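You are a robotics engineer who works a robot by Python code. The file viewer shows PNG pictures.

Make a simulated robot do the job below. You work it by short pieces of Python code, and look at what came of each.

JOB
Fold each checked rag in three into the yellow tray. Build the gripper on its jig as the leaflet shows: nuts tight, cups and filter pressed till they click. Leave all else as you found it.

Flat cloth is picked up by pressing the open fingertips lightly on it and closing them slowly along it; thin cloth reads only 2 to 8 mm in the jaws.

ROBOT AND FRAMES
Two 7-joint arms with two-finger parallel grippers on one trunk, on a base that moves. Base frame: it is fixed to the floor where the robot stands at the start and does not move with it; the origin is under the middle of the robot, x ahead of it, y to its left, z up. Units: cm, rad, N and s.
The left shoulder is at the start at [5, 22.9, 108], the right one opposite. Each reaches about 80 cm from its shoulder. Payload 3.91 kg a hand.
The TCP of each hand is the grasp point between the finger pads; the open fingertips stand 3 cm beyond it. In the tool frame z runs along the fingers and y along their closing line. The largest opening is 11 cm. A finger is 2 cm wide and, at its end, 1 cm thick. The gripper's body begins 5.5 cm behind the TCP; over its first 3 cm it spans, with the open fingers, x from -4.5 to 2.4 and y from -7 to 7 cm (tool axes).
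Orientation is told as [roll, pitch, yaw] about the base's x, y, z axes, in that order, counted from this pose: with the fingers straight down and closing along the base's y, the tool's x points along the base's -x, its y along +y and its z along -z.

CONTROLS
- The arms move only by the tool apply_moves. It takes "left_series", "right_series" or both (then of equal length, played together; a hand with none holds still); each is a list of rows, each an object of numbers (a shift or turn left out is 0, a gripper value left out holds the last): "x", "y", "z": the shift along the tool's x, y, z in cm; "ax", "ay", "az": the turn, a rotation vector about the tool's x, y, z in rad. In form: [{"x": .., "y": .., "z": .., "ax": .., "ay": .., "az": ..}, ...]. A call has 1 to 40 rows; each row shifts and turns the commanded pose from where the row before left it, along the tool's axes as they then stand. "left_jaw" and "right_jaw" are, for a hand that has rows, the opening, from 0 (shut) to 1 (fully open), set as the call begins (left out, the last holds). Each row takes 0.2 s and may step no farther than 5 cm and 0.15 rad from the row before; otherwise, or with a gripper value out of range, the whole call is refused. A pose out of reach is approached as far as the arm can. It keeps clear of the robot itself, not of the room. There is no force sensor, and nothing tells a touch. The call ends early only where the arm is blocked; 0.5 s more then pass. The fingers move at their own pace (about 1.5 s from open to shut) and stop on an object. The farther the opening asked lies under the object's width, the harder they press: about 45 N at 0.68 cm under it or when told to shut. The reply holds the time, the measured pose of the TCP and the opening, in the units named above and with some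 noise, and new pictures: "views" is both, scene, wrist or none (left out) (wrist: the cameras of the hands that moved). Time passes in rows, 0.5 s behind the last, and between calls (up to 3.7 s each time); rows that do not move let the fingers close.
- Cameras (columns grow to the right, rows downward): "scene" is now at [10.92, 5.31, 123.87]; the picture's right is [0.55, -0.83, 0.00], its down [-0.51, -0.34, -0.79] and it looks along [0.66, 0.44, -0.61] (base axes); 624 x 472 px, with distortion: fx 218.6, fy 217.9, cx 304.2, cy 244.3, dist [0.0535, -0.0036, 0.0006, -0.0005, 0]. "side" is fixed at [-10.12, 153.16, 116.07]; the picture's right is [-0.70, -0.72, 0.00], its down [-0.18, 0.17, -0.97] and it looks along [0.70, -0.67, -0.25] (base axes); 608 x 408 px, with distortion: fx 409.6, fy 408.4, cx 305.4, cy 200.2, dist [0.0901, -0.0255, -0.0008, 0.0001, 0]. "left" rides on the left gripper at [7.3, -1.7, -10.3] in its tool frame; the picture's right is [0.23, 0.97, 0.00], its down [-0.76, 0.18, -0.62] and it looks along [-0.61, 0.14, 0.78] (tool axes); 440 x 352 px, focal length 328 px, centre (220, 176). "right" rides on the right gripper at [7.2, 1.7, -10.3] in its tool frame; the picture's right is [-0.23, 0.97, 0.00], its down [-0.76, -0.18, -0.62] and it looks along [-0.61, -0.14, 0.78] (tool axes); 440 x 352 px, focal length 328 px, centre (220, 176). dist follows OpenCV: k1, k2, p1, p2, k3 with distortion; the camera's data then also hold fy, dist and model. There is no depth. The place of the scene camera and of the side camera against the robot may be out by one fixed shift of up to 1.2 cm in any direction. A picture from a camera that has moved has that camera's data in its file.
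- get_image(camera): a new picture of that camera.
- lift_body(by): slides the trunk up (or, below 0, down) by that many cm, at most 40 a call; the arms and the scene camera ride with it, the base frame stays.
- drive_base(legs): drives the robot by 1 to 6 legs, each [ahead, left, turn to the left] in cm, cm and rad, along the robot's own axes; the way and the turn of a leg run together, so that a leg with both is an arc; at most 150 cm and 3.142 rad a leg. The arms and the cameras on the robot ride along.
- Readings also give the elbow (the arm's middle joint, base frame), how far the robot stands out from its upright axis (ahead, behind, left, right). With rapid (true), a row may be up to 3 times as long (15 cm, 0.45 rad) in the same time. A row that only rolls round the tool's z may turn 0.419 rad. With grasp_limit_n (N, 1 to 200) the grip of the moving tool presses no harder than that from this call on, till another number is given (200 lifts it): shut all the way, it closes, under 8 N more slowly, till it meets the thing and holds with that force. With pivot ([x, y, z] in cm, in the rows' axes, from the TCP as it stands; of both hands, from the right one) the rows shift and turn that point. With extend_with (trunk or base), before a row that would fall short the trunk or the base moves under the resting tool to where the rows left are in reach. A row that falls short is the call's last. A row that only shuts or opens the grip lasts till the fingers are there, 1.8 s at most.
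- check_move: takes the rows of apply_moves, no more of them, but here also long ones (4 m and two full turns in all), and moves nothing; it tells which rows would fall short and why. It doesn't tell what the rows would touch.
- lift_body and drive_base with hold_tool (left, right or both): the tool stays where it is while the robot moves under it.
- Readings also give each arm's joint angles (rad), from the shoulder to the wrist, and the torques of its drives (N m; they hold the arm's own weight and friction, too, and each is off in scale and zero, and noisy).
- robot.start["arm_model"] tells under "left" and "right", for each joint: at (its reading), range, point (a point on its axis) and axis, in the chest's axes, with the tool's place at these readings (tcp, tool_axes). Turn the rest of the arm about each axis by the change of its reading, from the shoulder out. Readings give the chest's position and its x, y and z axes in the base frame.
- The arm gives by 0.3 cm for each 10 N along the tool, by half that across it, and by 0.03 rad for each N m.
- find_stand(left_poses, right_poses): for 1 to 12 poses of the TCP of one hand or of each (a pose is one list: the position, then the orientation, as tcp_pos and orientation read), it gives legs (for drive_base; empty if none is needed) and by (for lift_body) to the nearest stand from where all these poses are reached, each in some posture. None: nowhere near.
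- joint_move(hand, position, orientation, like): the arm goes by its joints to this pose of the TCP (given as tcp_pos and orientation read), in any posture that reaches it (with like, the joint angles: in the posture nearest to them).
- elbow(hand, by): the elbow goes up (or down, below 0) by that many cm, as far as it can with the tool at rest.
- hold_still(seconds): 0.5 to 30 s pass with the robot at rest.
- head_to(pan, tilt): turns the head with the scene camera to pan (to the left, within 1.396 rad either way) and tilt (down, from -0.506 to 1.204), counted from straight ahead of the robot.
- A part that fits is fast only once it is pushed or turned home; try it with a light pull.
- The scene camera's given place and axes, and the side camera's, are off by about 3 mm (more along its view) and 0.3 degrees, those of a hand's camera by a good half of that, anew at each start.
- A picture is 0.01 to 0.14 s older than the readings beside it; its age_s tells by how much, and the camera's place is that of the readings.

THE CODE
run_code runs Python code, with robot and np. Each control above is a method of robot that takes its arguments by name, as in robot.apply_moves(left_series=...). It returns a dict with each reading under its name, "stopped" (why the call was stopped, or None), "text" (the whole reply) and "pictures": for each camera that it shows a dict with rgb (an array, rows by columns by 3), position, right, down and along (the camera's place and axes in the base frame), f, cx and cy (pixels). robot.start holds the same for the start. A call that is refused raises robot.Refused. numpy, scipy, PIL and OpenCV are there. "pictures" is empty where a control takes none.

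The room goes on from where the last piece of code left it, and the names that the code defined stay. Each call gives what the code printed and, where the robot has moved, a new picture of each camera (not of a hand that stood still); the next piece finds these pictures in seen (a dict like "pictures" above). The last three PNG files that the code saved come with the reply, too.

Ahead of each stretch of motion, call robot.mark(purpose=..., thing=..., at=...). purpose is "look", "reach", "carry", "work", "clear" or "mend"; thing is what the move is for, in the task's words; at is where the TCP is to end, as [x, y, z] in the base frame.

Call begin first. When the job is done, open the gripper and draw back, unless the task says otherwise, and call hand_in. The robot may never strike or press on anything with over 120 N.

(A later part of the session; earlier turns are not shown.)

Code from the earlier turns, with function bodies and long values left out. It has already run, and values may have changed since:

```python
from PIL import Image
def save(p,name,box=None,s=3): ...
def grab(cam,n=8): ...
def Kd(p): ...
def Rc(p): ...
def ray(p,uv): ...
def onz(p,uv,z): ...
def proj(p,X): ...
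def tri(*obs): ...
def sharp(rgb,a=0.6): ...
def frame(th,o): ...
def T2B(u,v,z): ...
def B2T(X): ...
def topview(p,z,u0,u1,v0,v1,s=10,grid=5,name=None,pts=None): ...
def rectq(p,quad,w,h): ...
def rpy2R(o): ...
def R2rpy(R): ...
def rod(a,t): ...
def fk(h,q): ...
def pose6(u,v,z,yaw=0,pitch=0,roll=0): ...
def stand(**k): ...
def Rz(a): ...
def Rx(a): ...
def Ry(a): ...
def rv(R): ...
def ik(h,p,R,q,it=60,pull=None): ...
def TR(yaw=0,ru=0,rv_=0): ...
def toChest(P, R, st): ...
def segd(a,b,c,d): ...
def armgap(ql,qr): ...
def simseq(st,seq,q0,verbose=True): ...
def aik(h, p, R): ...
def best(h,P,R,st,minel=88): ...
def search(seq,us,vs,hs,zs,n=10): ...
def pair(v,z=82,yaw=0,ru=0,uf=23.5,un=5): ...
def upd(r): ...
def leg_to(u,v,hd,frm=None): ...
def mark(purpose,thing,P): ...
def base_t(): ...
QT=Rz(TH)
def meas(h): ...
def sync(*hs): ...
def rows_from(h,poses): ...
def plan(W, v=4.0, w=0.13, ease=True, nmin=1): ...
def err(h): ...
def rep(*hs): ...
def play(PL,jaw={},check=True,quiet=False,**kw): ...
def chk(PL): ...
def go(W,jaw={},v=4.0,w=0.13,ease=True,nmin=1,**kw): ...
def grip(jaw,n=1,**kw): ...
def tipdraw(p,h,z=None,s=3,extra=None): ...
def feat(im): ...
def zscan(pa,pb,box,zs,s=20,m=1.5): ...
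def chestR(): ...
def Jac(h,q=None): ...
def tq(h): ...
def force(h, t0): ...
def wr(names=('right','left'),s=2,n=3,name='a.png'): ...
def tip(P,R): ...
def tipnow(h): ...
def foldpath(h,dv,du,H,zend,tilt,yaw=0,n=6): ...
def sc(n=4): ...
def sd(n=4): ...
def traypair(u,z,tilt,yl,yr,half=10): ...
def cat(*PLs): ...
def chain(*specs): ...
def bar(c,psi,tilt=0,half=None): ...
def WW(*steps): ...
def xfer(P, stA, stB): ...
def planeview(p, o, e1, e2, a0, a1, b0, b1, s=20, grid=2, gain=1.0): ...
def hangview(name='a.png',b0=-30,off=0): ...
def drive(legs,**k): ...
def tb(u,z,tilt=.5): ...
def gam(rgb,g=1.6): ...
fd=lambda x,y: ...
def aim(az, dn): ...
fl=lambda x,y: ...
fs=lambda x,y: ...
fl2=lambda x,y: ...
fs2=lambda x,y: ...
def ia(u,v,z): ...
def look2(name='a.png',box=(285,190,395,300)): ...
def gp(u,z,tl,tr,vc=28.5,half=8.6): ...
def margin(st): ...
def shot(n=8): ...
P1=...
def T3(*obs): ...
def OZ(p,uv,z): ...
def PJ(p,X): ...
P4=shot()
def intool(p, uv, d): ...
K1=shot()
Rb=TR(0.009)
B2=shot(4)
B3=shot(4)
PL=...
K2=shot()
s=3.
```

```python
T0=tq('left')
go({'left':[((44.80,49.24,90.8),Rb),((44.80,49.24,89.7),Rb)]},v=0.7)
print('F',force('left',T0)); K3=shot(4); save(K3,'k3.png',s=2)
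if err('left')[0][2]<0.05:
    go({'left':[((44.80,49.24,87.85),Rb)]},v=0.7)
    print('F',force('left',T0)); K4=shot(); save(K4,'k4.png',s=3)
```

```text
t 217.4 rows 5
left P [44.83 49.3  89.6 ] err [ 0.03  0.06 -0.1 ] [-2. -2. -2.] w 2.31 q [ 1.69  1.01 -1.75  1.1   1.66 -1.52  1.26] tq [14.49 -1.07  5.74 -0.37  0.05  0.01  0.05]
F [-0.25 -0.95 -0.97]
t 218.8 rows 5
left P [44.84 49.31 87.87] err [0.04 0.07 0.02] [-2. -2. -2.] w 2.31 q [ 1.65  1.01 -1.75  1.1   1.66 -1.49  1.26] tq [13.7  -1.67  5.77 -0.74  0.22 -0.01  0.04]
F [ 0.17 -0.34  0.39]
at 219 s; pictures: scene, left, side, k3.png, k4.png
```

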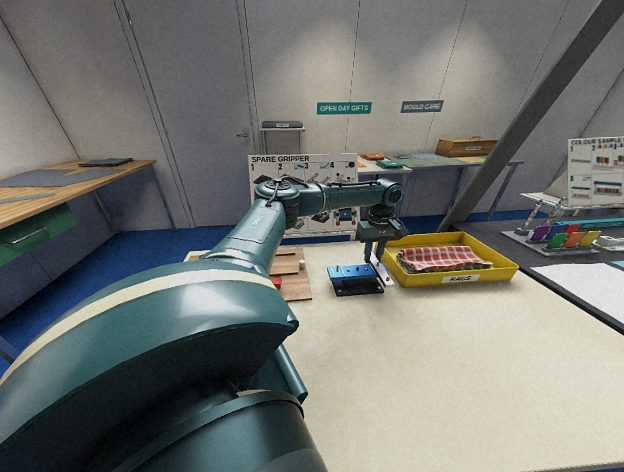

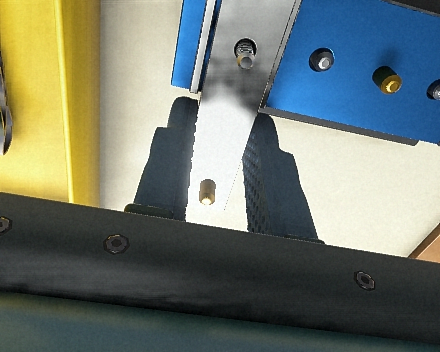

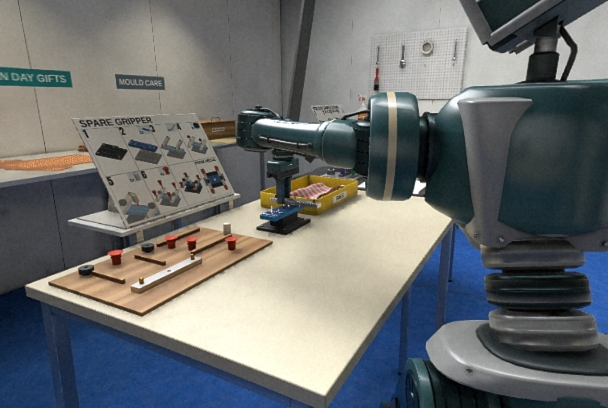

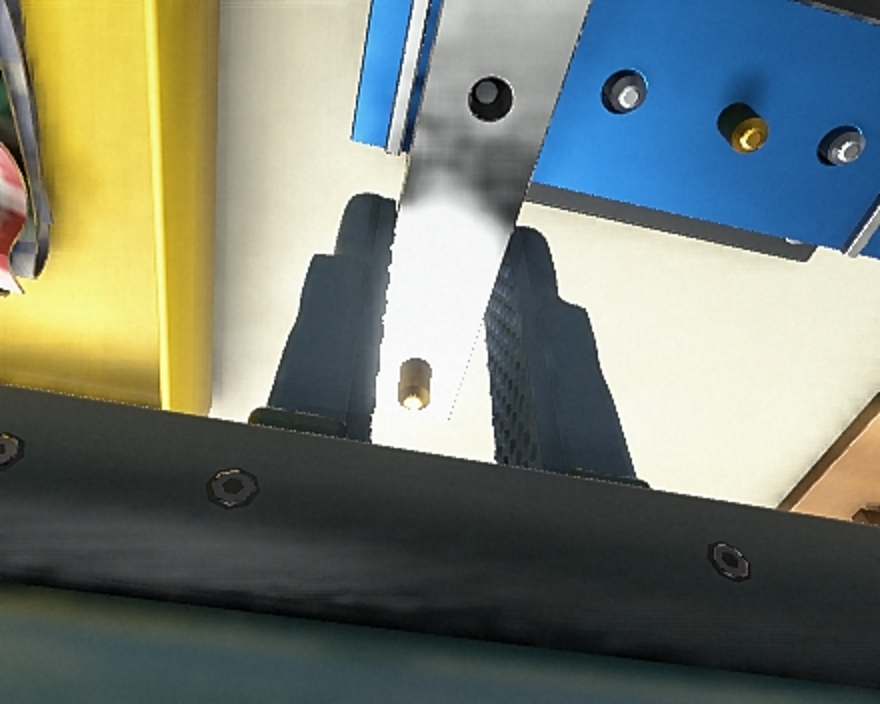

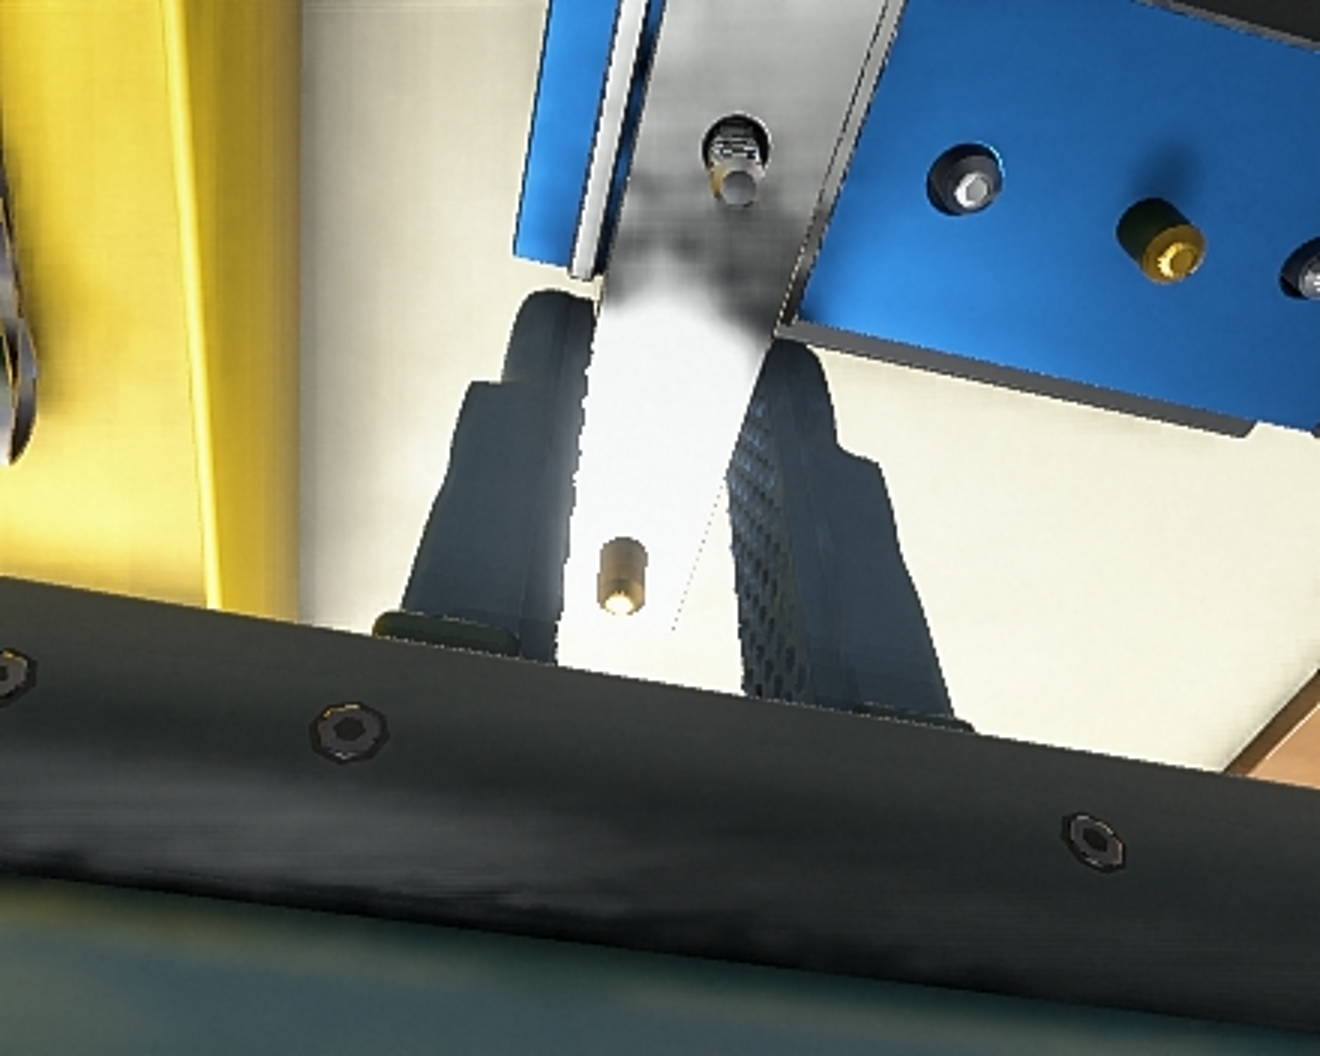

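```python
mark('clear','first bar',(44.8,49.24,91.5))
grip({'left':4.0})
K5=shot(4); save(K5,'k5.png',s=2)
mark('reach','second bar',(42.3,100.4,83.7))
YR=np.pi/2
PL=chain(({'left':[((44.8,49.3,90.6),Rb),((44.6,54,92.5),TR(0.12)),((42.6,94,91.0),TR(YR-0.12)),((42.3,100.3,88.0),TR(YR))]},dict(v=4.2,w=0.14)))
chk(PL); play(PL)
B4=shot(); save(B4,'b4.png',s=3)
```

```text
t 219.6 rows 1
left P [44.83 49.29 87.86] err [0.03 0.05 0.01] [-2. -0. -2.] w 4.03 q [ 1.65  1.01 -1.75  1.1   1.66 -1.49  1.26] tq [13.84 -0.47  5.21 -0.74  0.08 -0.05  0.02]
16 rows: every row is in reach
t 223.3 rows 16
left P [ 42.34 100.41  87.87] err [ 0.04  0.11 -0.13] [-3. -0.  1.] w 4.03 q [ 1.7   2.42 -1.61  1.74  1.49 -1.63  2.05] tq [-3.43 -1.22  6.    0.45 -0.04  0.07  0.  ]
at 223 s; pictures: scene, left, side, k5.png, b4.png
```

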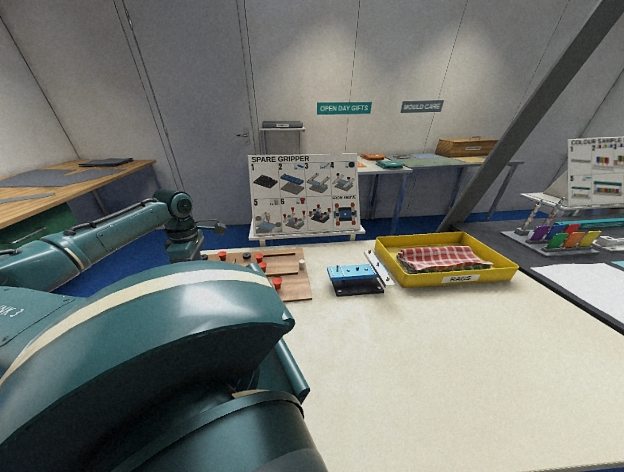

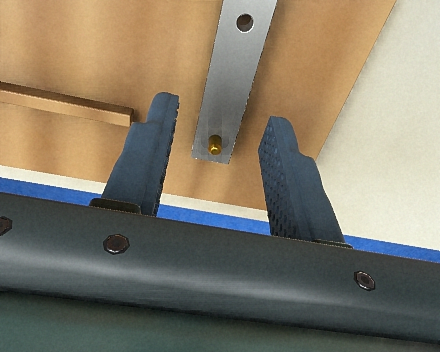

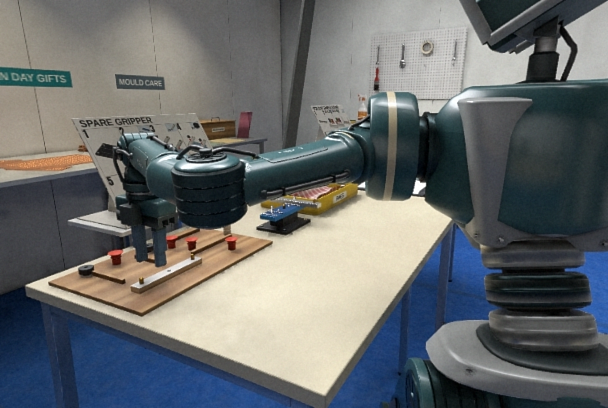

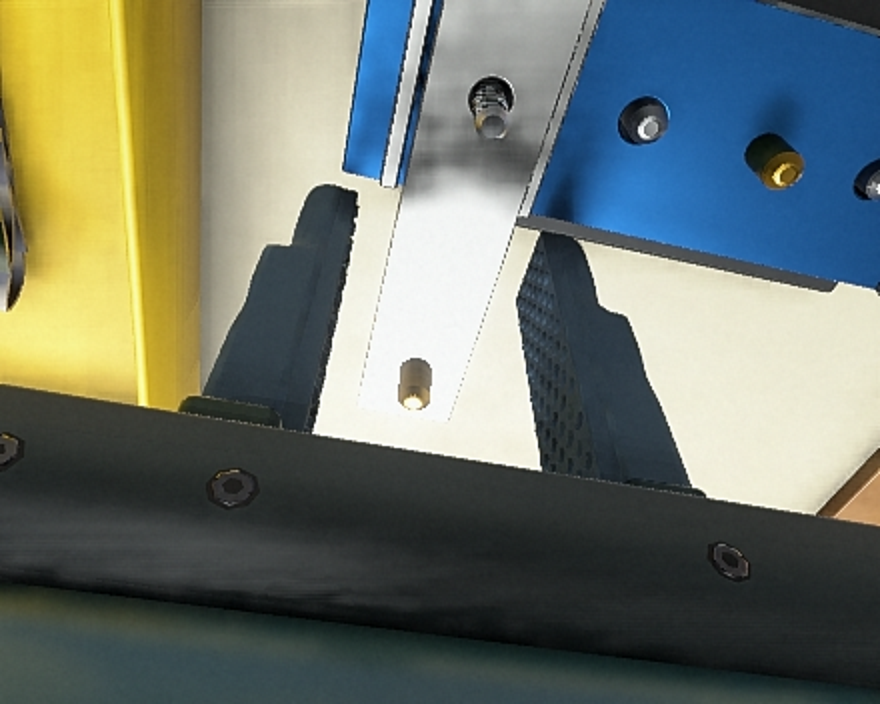

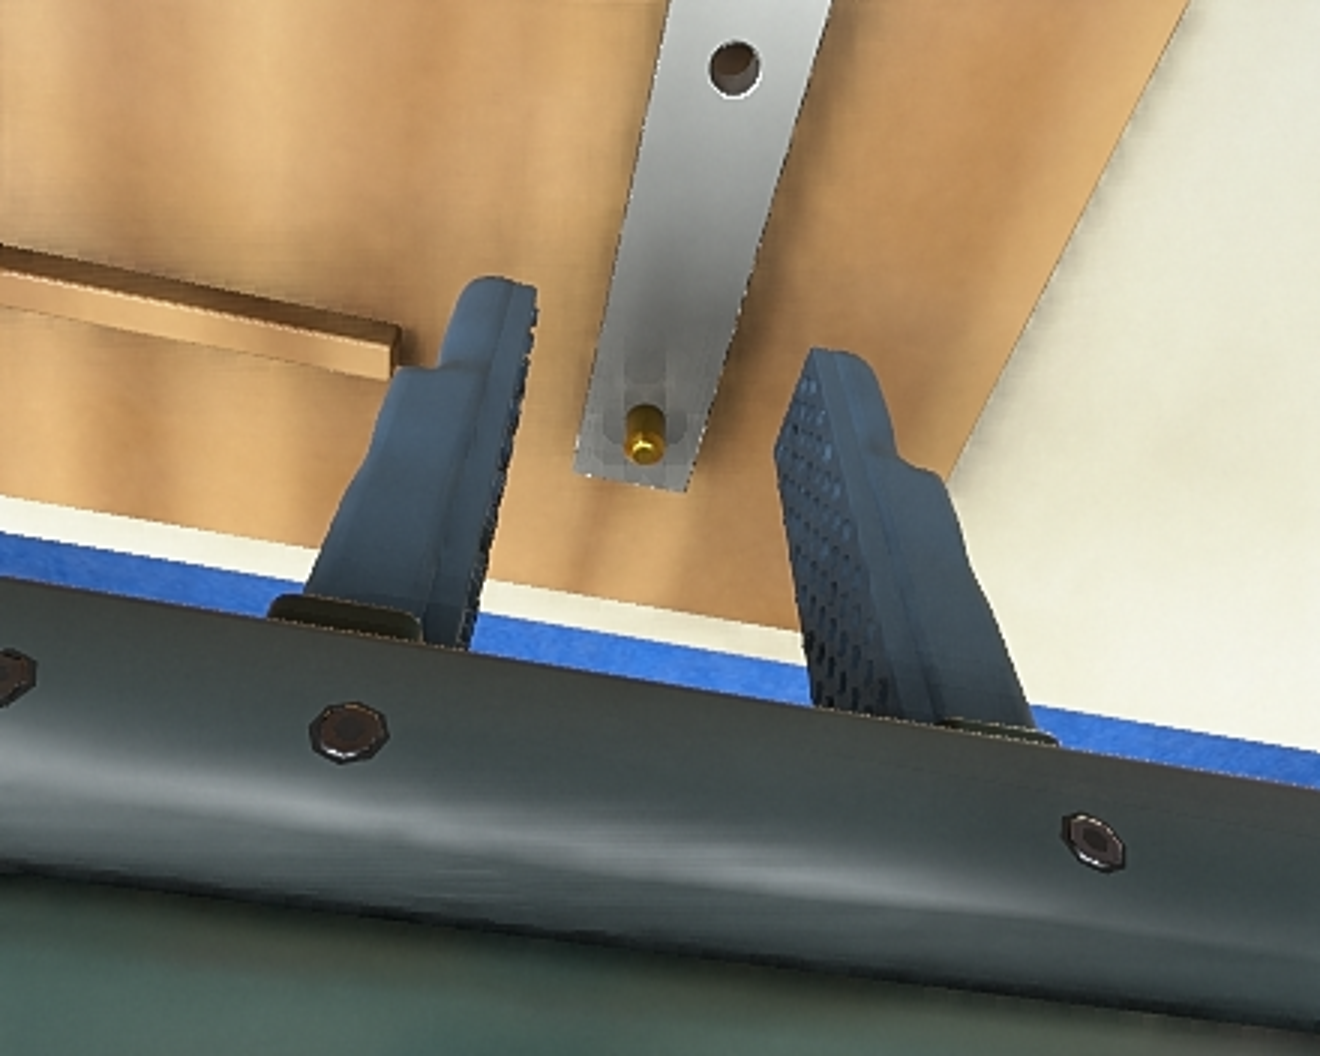

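```python
s=3.
print(T3((P1,np.array((221,397))/s),(B4,np.array((735.5,69))/s)))
print(T3((P4,np.array((167,298))/s),(B4,np.array((735.5,69))/s)))
print(T3((P1,np.array((184,145))/s),(B4,np.array((644,450))/s)))
for z in (81.4,81.6,81.8):
    print(z,{nm:np.round(OZ(B4,np.array(a)/s,z)[:2],2).tolist() for nm,a in [('h',(735.5,69)),('c1',(573,472)),('c2',(687,492)),('e1',(667,5)),('e2',(831,5))]})
```

```text
(array([42.04, 96.55, 81.9 ]), [array([-1.8, -0.5]), array([-2.3, -1.5])])
(array([42.03, 96.55, 81.86]), [array([-2.3, -0.9]), array([-2.2, -1.7])])
(array([ 41.99, 103.07,  82.94]), [array([-2. , -0.7]), array([-1.7, -1. ])])
81.4 {'h': [41.86, 96.7], 'c1': [43.0, 104.99], 'c2': [40.56, 104.95], 'e1': [43.13, 96.06], 'e2': [40.69, 95.48]}
81.6 {'h': [41.88, 96.65], 'c1': [43.01, 104.85], 'c2': [40.6, 104.81], 'e1': [43.14, 96.02], 'e2': [40.73, 95.45]}
81.8 {'h': [41.91, 96.61], 'c1': [43.02, 104.71], 'c2': [40.64, 104.67], 'e1': [43.15, 95.99], 'e2': [40.76, 95.42]}
at 223 s; pictures: none, as the robot has not moved
```

```python
Rb1=TR(YR+0.012)
mark('reach','second bar',(41.85,100.42,83.8))
go({'left':[((41.85,100.36,86.0),Rb1),((41.83,100.36,83.9),Rb1)]},v=1.8)
B5=shot(4)
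grip({'left':1.5},grasp_limit_n=45)
B6=shot(4)
save(B6,'b6.png',s=3)
```

```text
t 224.6 rows 5
left P [ 41.84 100.36  83.8 ] err [ 0.01 -0.   -0.1 ] [-4. -0. -2.] w 4.03 q [ 1.73  2.44 -1.74  1.74  1.44 -1.53  2.06] tq [-4.   -2.02  6.09  0.67  0.02  0.02 -0.03]
t 225.4 rows 1
left P [ 41.86 100.36  83.82] err [ 0.03  0.   -0.08] [-4. -0. -2.] w 2.34 q [ 1.73  2.44 -1.74  1.74  1.44 -1.53  2.06] tq [-4.   -2.42  5.74  0.58  0.14 -0.15  0.  ]
at 225 s; pictures: scene, left, side, b6.png
```

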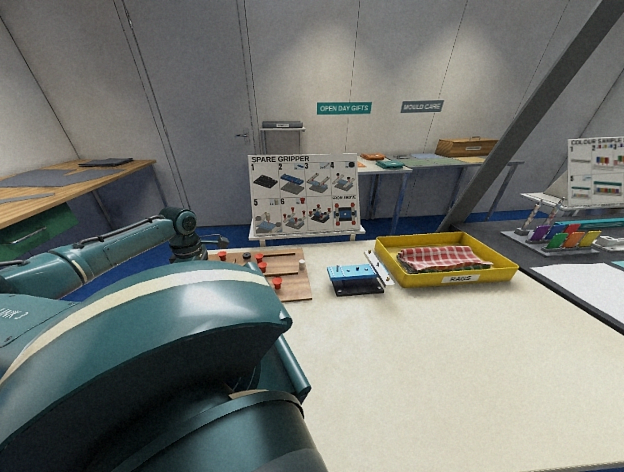

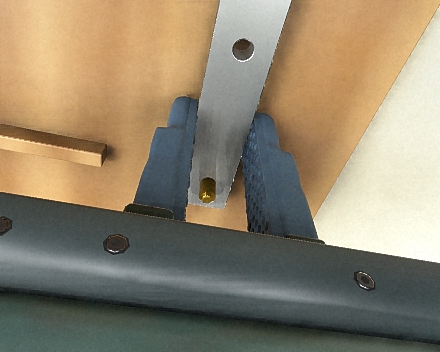

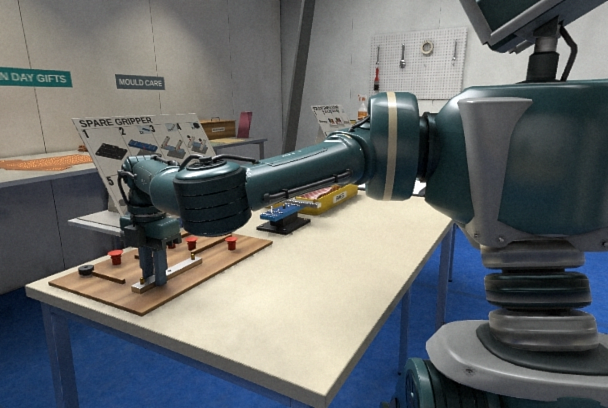

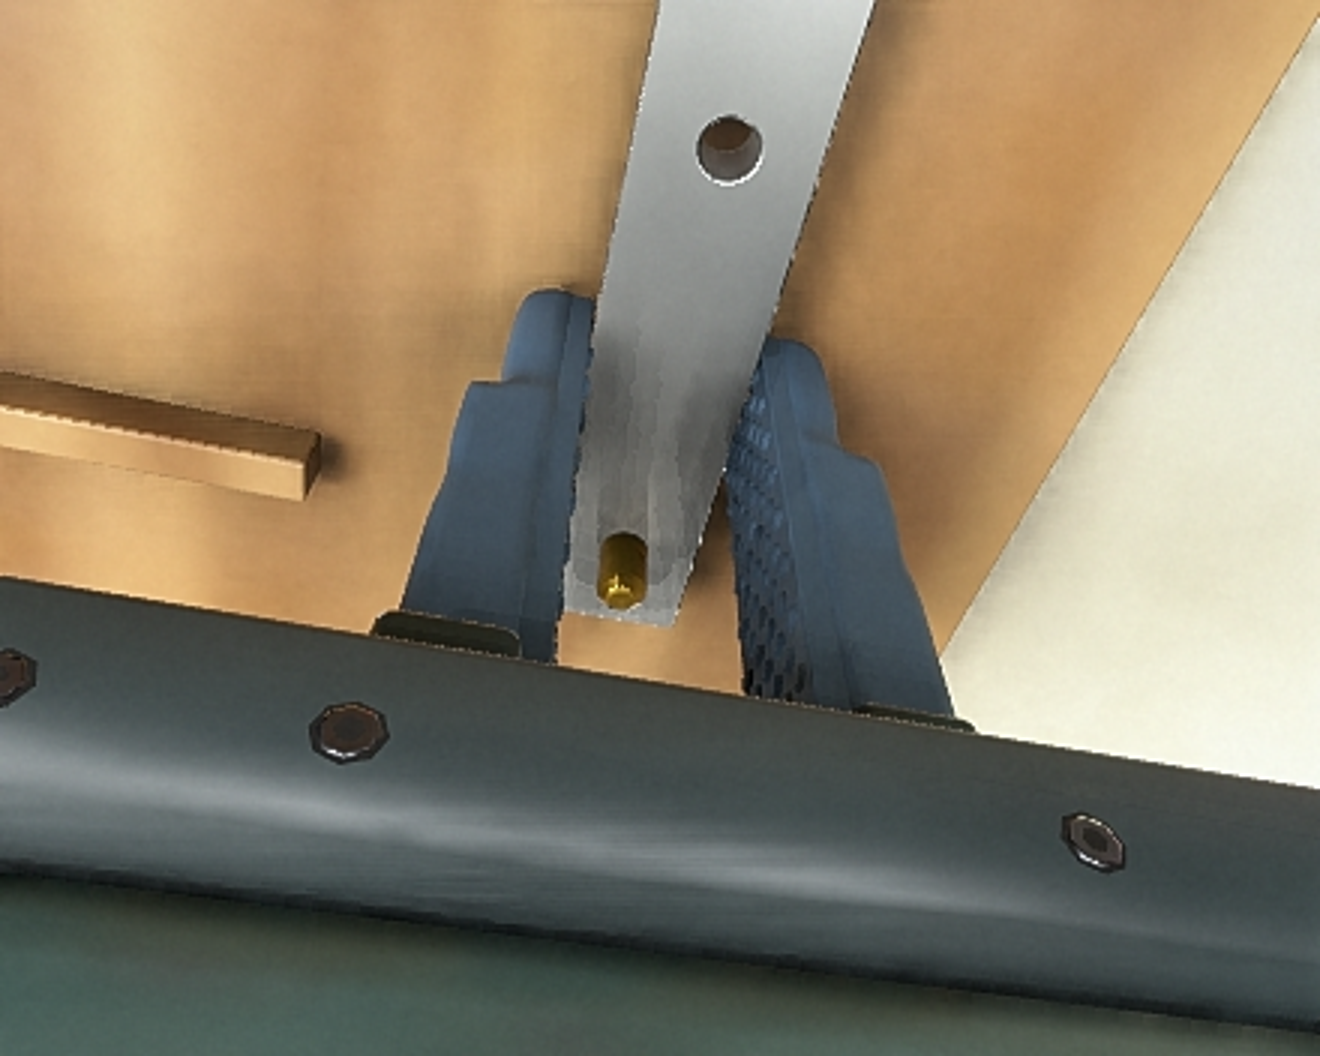

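```python
for d in (2.0,2.1,2.2):
    print(d,[np.round(intool(B6,np.array(a)/3,d),2).tolist() for a in [(730,149),(658,5),(872,5),(675,627)]])
mark('carry','second bar',(44.68,61.2,88.05))
PL=chain(({'left':[((41.83,100.3,87.4),Rb1),((42.2,95,91.0),TR(YR-0.15)),((44.5,66,92.2),TR(0.1)),((44.68,61.25,91.4),Rb)]},dict(v=3.6,w=0.13)))
chk(PL); play(PL)
K6=shot(); save(K6,'k6.png',s=3)
```

```text
2.0 [[3.75, 0.08, 2.0], [5.09, -1.14, 2.0], [5.64, 1.2, 2.0], [-4.29, 1.35, 2.0]]
2.1 [[3.72, 0.09, 2.1], [5.07, -1.13, 2.1], [5.63, 1.23, 2.1], [-4.39, 1.37, 2.1]]
2.2 [[3.69, 0.11, 2.2], [5.06, -1.13, 2.2], [5.61, 1.25, 2.2], [-4.48, 1.4, 2.2]]
17 rows: every row is in reach
t 229.2 rows 17
left P [44.64 61.2  91.36] err [-0.04 -0.05 -0.04] [ 0. -5.  5.] w 2.34 q [ 1.58  1.4  -1.51  1.51  1.56 -1.64  1.28] tq [9.46 0.46 6.65 0.21 0.01 0.05 0.06]
at 229 s; pictures: scene, left, side, k6.png
```

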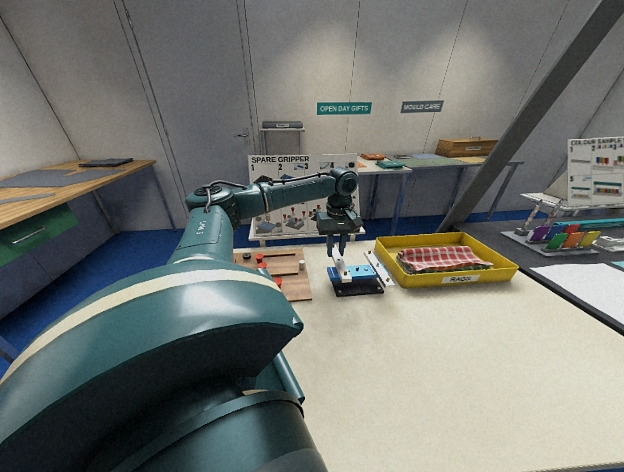

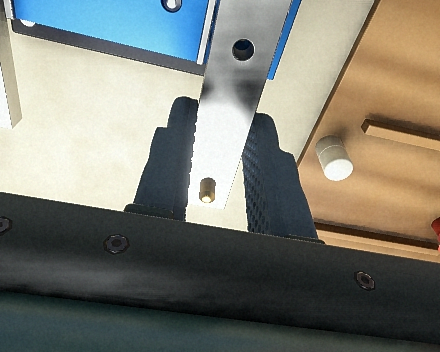

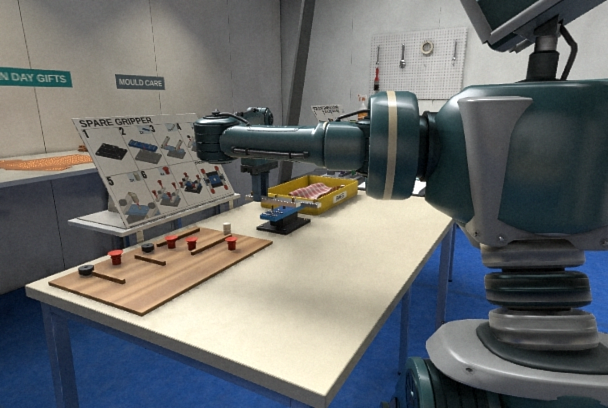

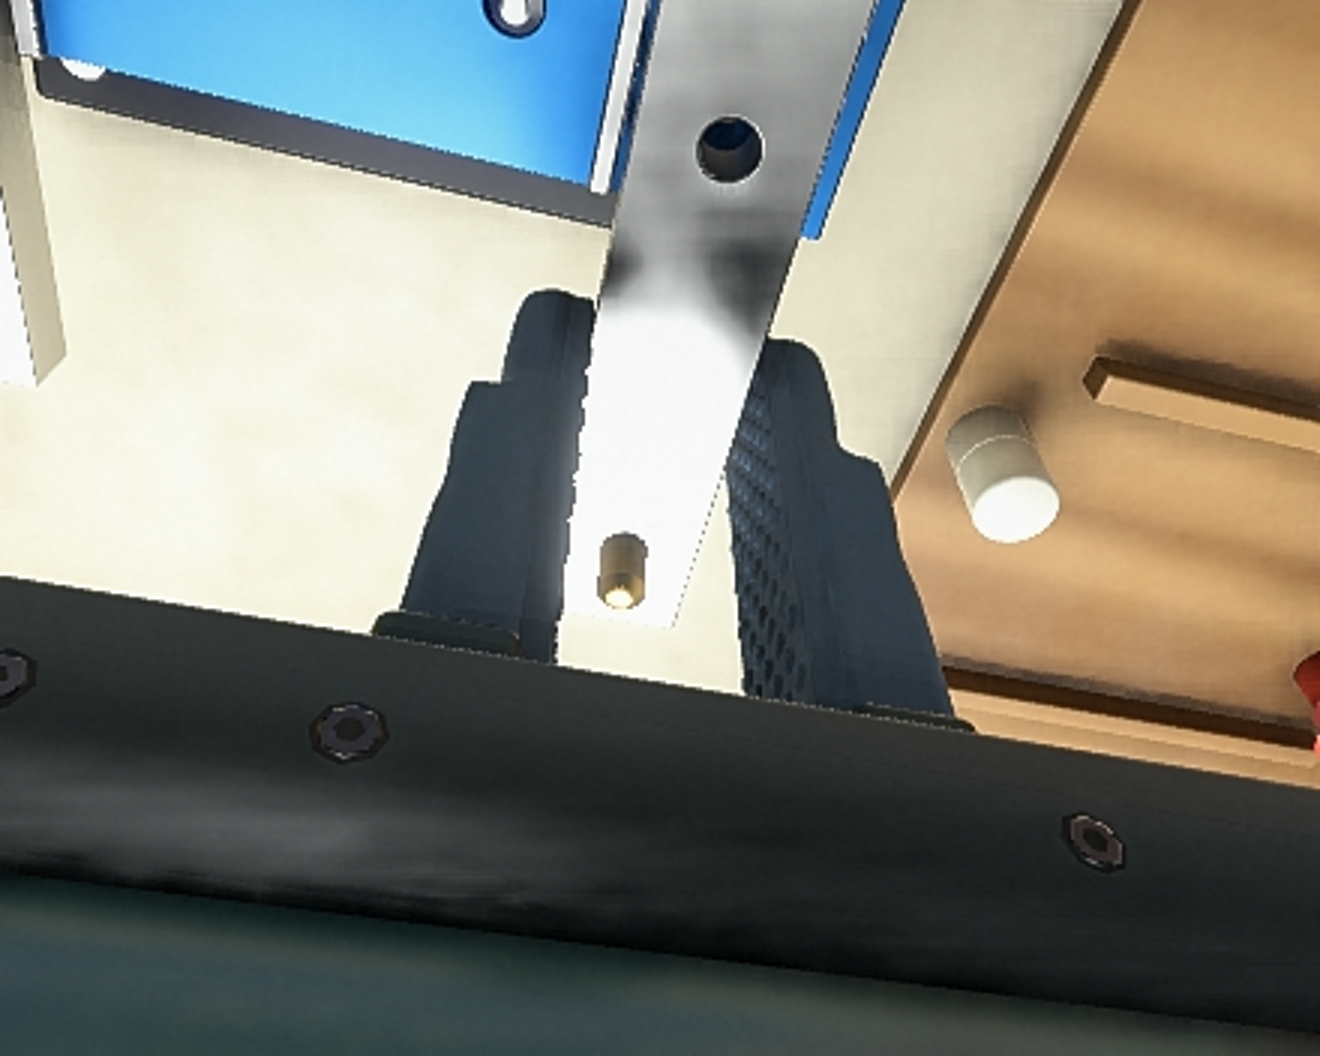

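```python
s=3.
def camtool(p):
    P,R=p['tcp']; return R.T@(B2T(p['position'])-P), R.T@QT.T@Rc(p)
for nm in 'P1 P2 P4 J3 J4 J5 K1 B1 B2 B3 K2 K4 B4 B5 B6 K6'.split():
    o,M=camtool(globals()[nm]); print(nm,np.round(o,3).tolist(),np.round(rv(M@camtool(P4)[1].T)*1000,1).tolist())
for z in (84.85,):
    print('corner',OZ(K6,np.array((818,239))/s,z),'edge',OZ(K6,np.array((903,5))/s,z),'front',OZ(K6,np.array((45,57))/s,z),OZ(K6,np.array((588,184))/s,z),'hA',OZ(K6,np.array((514,6))/s,z))
    print('K1 corner',OZ(K1,np.array((958,332))/s,z),OZ(K1,np.array((713.5,144.5))/s,z),OZ(K1,np.array((910,239))/s,87.2))
print('hole',OZ(K6,np.array((730,149.5))/s,K6['position'][2]-10.32-2.05))
```

```text
P1 [7.168, -1.793, -10.311] [-1.2, -0.4, -0.3]
P2 [7.199, -1.759, -10.317] [0.0, -1.1, 1.1]
P4 [7.173, -1.77, -10.317] [0.0, 0.0, 0.0]
J3 [7.153, -1.76, -10.311] [-1.6, 0.2, 0.3]
J4 [7.182, -1.751, -10.311] [-1.7, 0.4, 0.7]
J5 [7.175, -1.774, -10.305] [-1.3, 0.1, -0.3]
K1 [7.289, -1.764, -10.316] [-1.1, 0.8, 0.6]
B1 [7.361, -1.772, -10.296] [0.2, -0.9, -0.1]
B2 [7.307, -1.759, -10.341] [-0.6, 0.5, 1.5]
B3 [7.303, -1.774, -10.351] [-0.1, 0.3, -0.3]
K2 [7.312, -1.782, -10.325] [-0.1, 0.9, 0.3]
K4 [7.325, -1.778, -10.291] [-0.8, 0.9, -0.3]
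B4 [7.328, -1.602, -10.298] [-0.7, 1.5, -0.8]
B5 [7.319, -1.631, -10.291] [-0.8, -0.1, 0.1]
B6 [7.329, -1.628, -10.291] [-0.3, 0.2, -0.2]
K6 [7.321, -1.753, -10.307] [-0.2, 0.2, 0.3]
corner [43.36 63.7  84.85] edge [39.52 63.7  84.85] front [43.48 50.82 84.85] [43.39 59.55 84.85] hA [40.97 57.91 84.85]
K1 corner [43.29 63.68 84.85] [40.88 57.89 84.85] [40.91 61.16 87.2 ]
hole [40.94 61.11 89.26]
at 229 s; pictures: none, as the robot has not moved
```

```python
T0=tq('left')
go({'left':[((44.68,61.30,90.9),Rb),((44.68,61.30,89.8),Rb)]},v=0.7)
print('F',force('left',T0)); K7=shot(4); save(K7,'k7.png',s=2)
if err('left')[0][2]<0.05:
    go({'left':[((44.68,61.30,87.95),Rb)]},v=0.7)
    print('F',force('left',T0)); K8=shot(); save(K8,'k8.png',s=3)
```

```text
t 230.5 rows 5
left P [44.71 61.35 89.71] err [ 0.03  0.05 -0.09] [ 0. -4.  1.] w 2.34 q [ 1.55  1.41 -1.53  1.51  1.56 -1.59  1.28] tq [ 9.52  0.06  6.15 -0.43  0.13 -0.01  0.02]
F [-0.08  0.25  0.73]
t 231.7 rows 5
left P [44.7  61.34 88.17] err [0.02 0.04 0.22] [-3.  4.  2.] w 2.34 q [ 1.51  1.41 -1.54  1.5   1.57 -1.54  1.27] tq [ 7.19 -0.3   4.83 -0.05  0.16  0.14 -0.01]
F [0.16 0.99 6.47]
at 232 s; pictures: scene, left, side, k7.png, k8.png
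```

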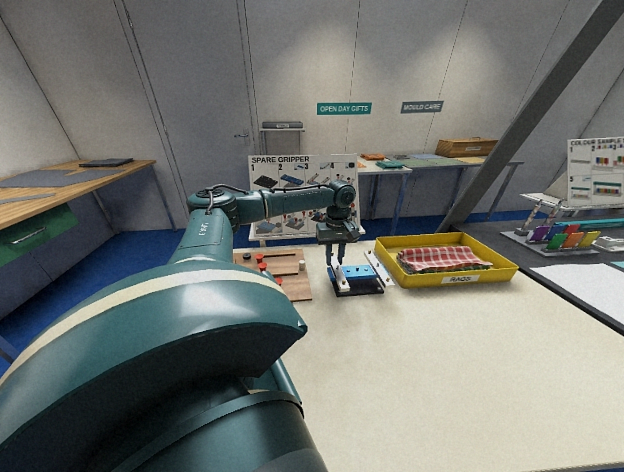

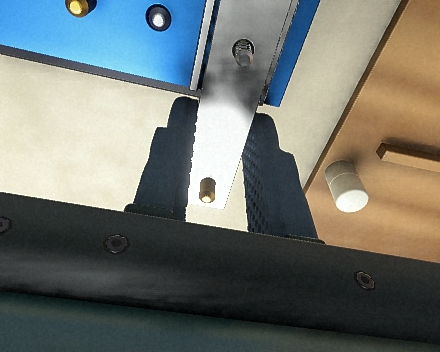

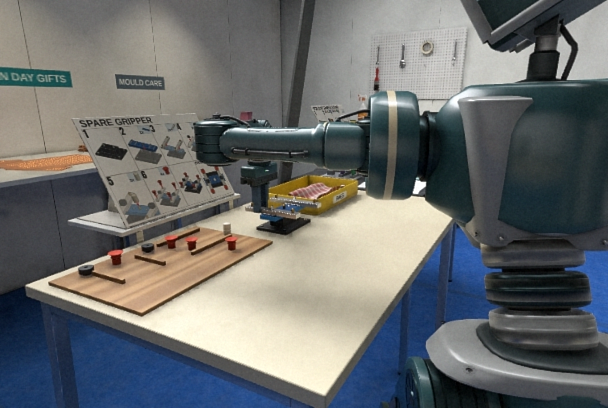

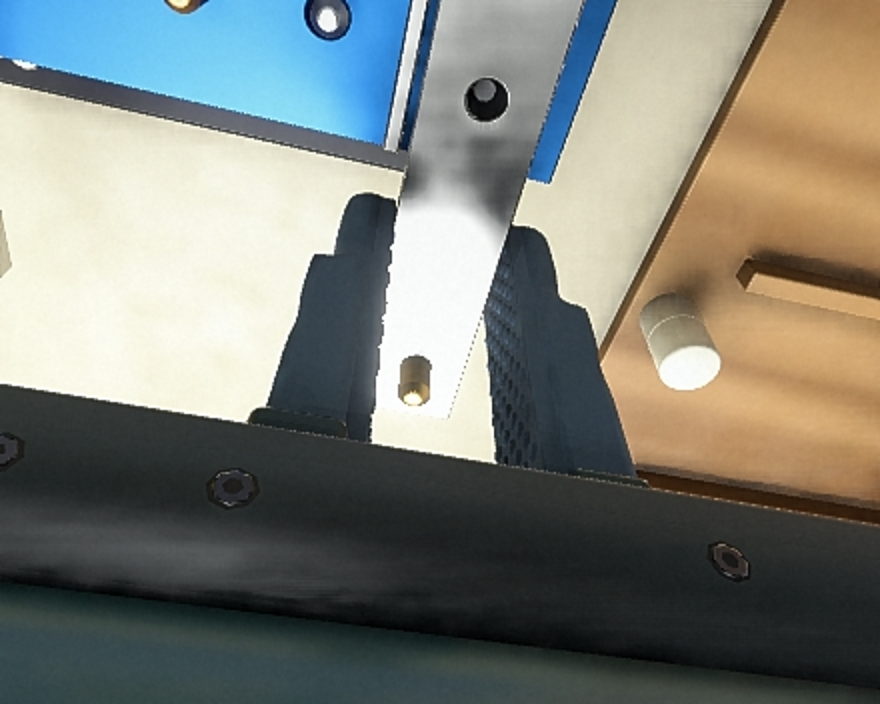

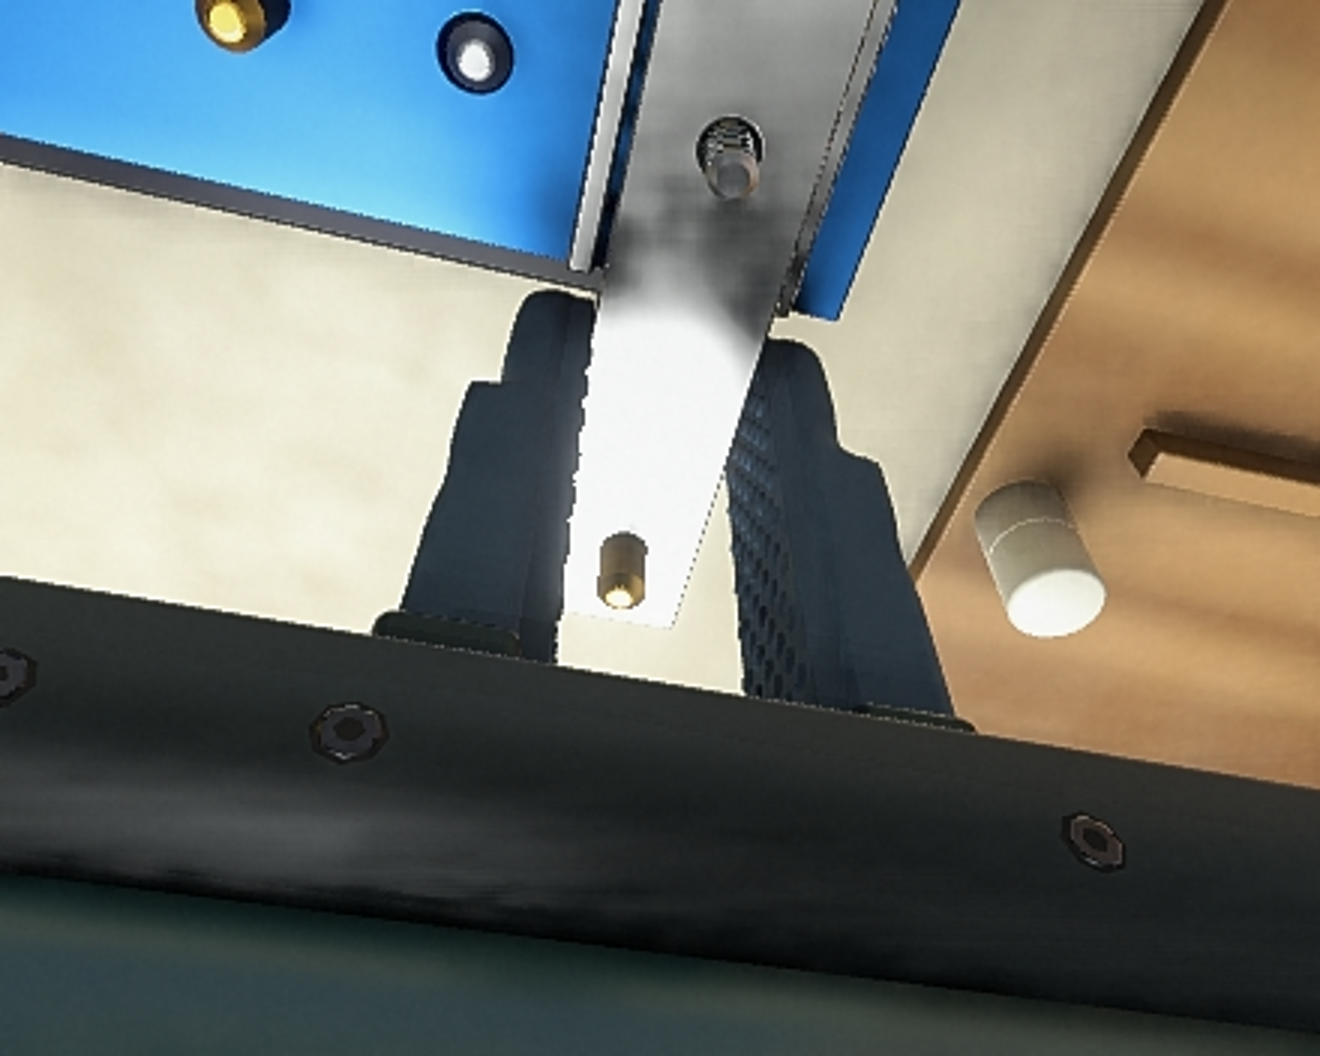

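```python
s=3.
for z in (84.7,84.85,85.0):
    a=OZ(K8,np.array((475,52))/s,z); b=OZ(K8,np.array((838,320))/s,z); print('K8',z,a,b,b-a)
    a=OZ(K4,np.array((965,179))/s,z); b=OZ(K4,np.array((514,255))/s,z); print('K4',z,a,b,b-a)
print(K8['position'][2],K4['position'][2])
for z in (87.0,87.2,87.4): print(OZ(K8,np.array((733,180))/s,z),OZ(K4,np.array((739,187))/s,z))
print(OZ(K8,np.array((730,149.5))/s,86.1),OZ(K4,np.array((736,148.5))/s,86.0))
print('filter',T3((K1,np.array((1106,556))/s),(K6,np.array((1014,509))/s),(K8,np.array((1056,603))/s)))
Sx=sc(12); Dx=sd(12)
save(sharp(Sx['rgb']),'a.png',box=(240,148,370,240),s=9)
save(sharp(Dx['rgb']),'b.png',box=(60,105,260,235),s=6)
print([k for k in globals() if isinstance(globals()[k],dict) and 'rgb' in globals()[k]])
```

```text
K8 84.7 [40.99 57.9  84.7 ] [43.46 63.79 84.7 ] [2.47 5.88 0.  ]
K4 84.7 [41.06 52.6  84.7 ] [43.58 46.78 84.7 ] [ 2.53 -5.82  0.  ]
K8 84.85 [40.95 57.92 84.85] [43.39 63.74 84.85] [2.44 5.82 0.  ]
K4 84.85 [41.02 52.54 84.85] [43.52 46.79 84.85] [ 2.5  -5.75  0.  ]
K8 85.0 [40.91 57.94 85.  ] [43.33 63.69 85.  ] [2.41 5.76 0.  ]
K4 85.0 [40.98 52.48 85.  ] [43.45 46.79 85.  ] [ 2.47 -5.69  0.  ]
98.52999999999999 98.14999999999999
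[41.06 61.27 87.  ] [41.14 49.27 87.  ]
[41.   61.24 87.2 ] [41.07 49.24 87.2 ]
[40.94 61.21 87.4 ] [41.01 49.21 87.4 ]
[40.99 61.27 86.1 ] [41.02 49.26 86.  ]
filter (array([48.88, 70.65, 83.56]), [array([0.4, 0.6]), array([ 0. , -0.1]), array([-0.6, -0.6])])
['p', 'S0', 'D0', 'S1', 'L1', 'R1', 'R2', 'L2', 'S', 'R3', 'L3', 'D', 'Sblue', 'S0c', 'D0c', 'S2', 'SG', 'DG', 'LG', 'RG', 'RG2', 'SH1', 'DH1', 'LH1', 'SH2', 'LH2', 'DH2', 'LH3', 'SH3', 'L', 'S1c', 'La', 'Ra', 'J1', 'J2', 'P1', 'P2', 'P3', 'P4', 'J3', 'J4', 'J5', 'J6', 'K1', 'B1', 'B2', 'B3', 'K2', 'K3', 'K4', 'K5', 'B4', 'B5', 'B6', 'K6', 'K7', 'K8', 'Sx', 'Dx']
at 232 s; pictures: a.png, b.png
```

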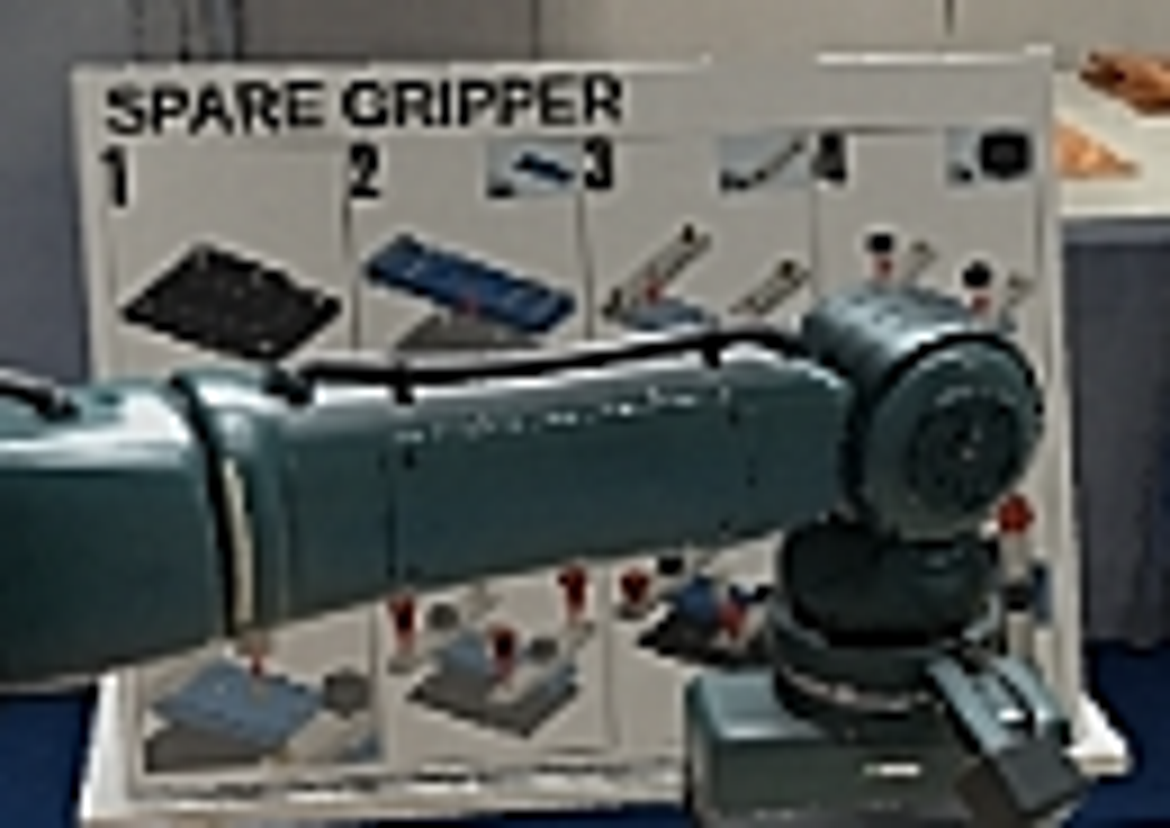

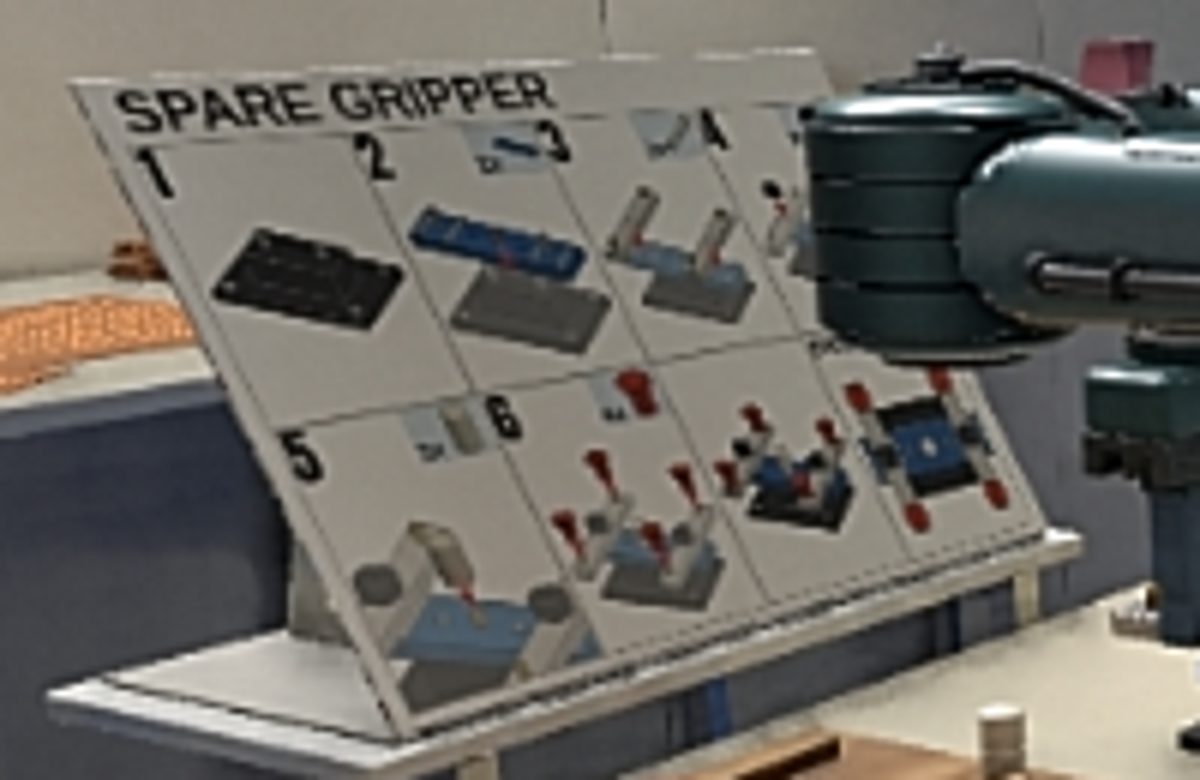

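```python
e2=np.array([81.5-64.5,0,110-83.0]); e2/=np.linalg.norm(e2)
ims=[]
Dx=sd(40)
for nm in ['S0','S0c','S1','S1c','SG','Sblue','Dx','D0c']:
    p=globals()[nm]
    q=dict(p); q['rgb']=sharp(p['rgb'],1.0)
    im=planeview(q,(64.5,88,83.0),(0,-1,0),e2,0,46,-1,4.5,s=28,grid=0)
    ims.append(im); print(nm,B2T(p['position']))
Image.fromarray(np.vstack(ims)).save('a.png')
```

```text
S0 [-42.62   2.92 123.87]
S0c [-42.62   2.92 124.47]
S1 [-11.55  68.9  123.87]
S1c [-11.55  68.9  124.47]
SG [ -4.17  35.31 124.99]
Sblue [-11.55  68.92 124.53]
Dx [-20.51 150.61 116.62]
D0c [-20.51 150.61 116.62]
at 232 s; pictures: a.png
```

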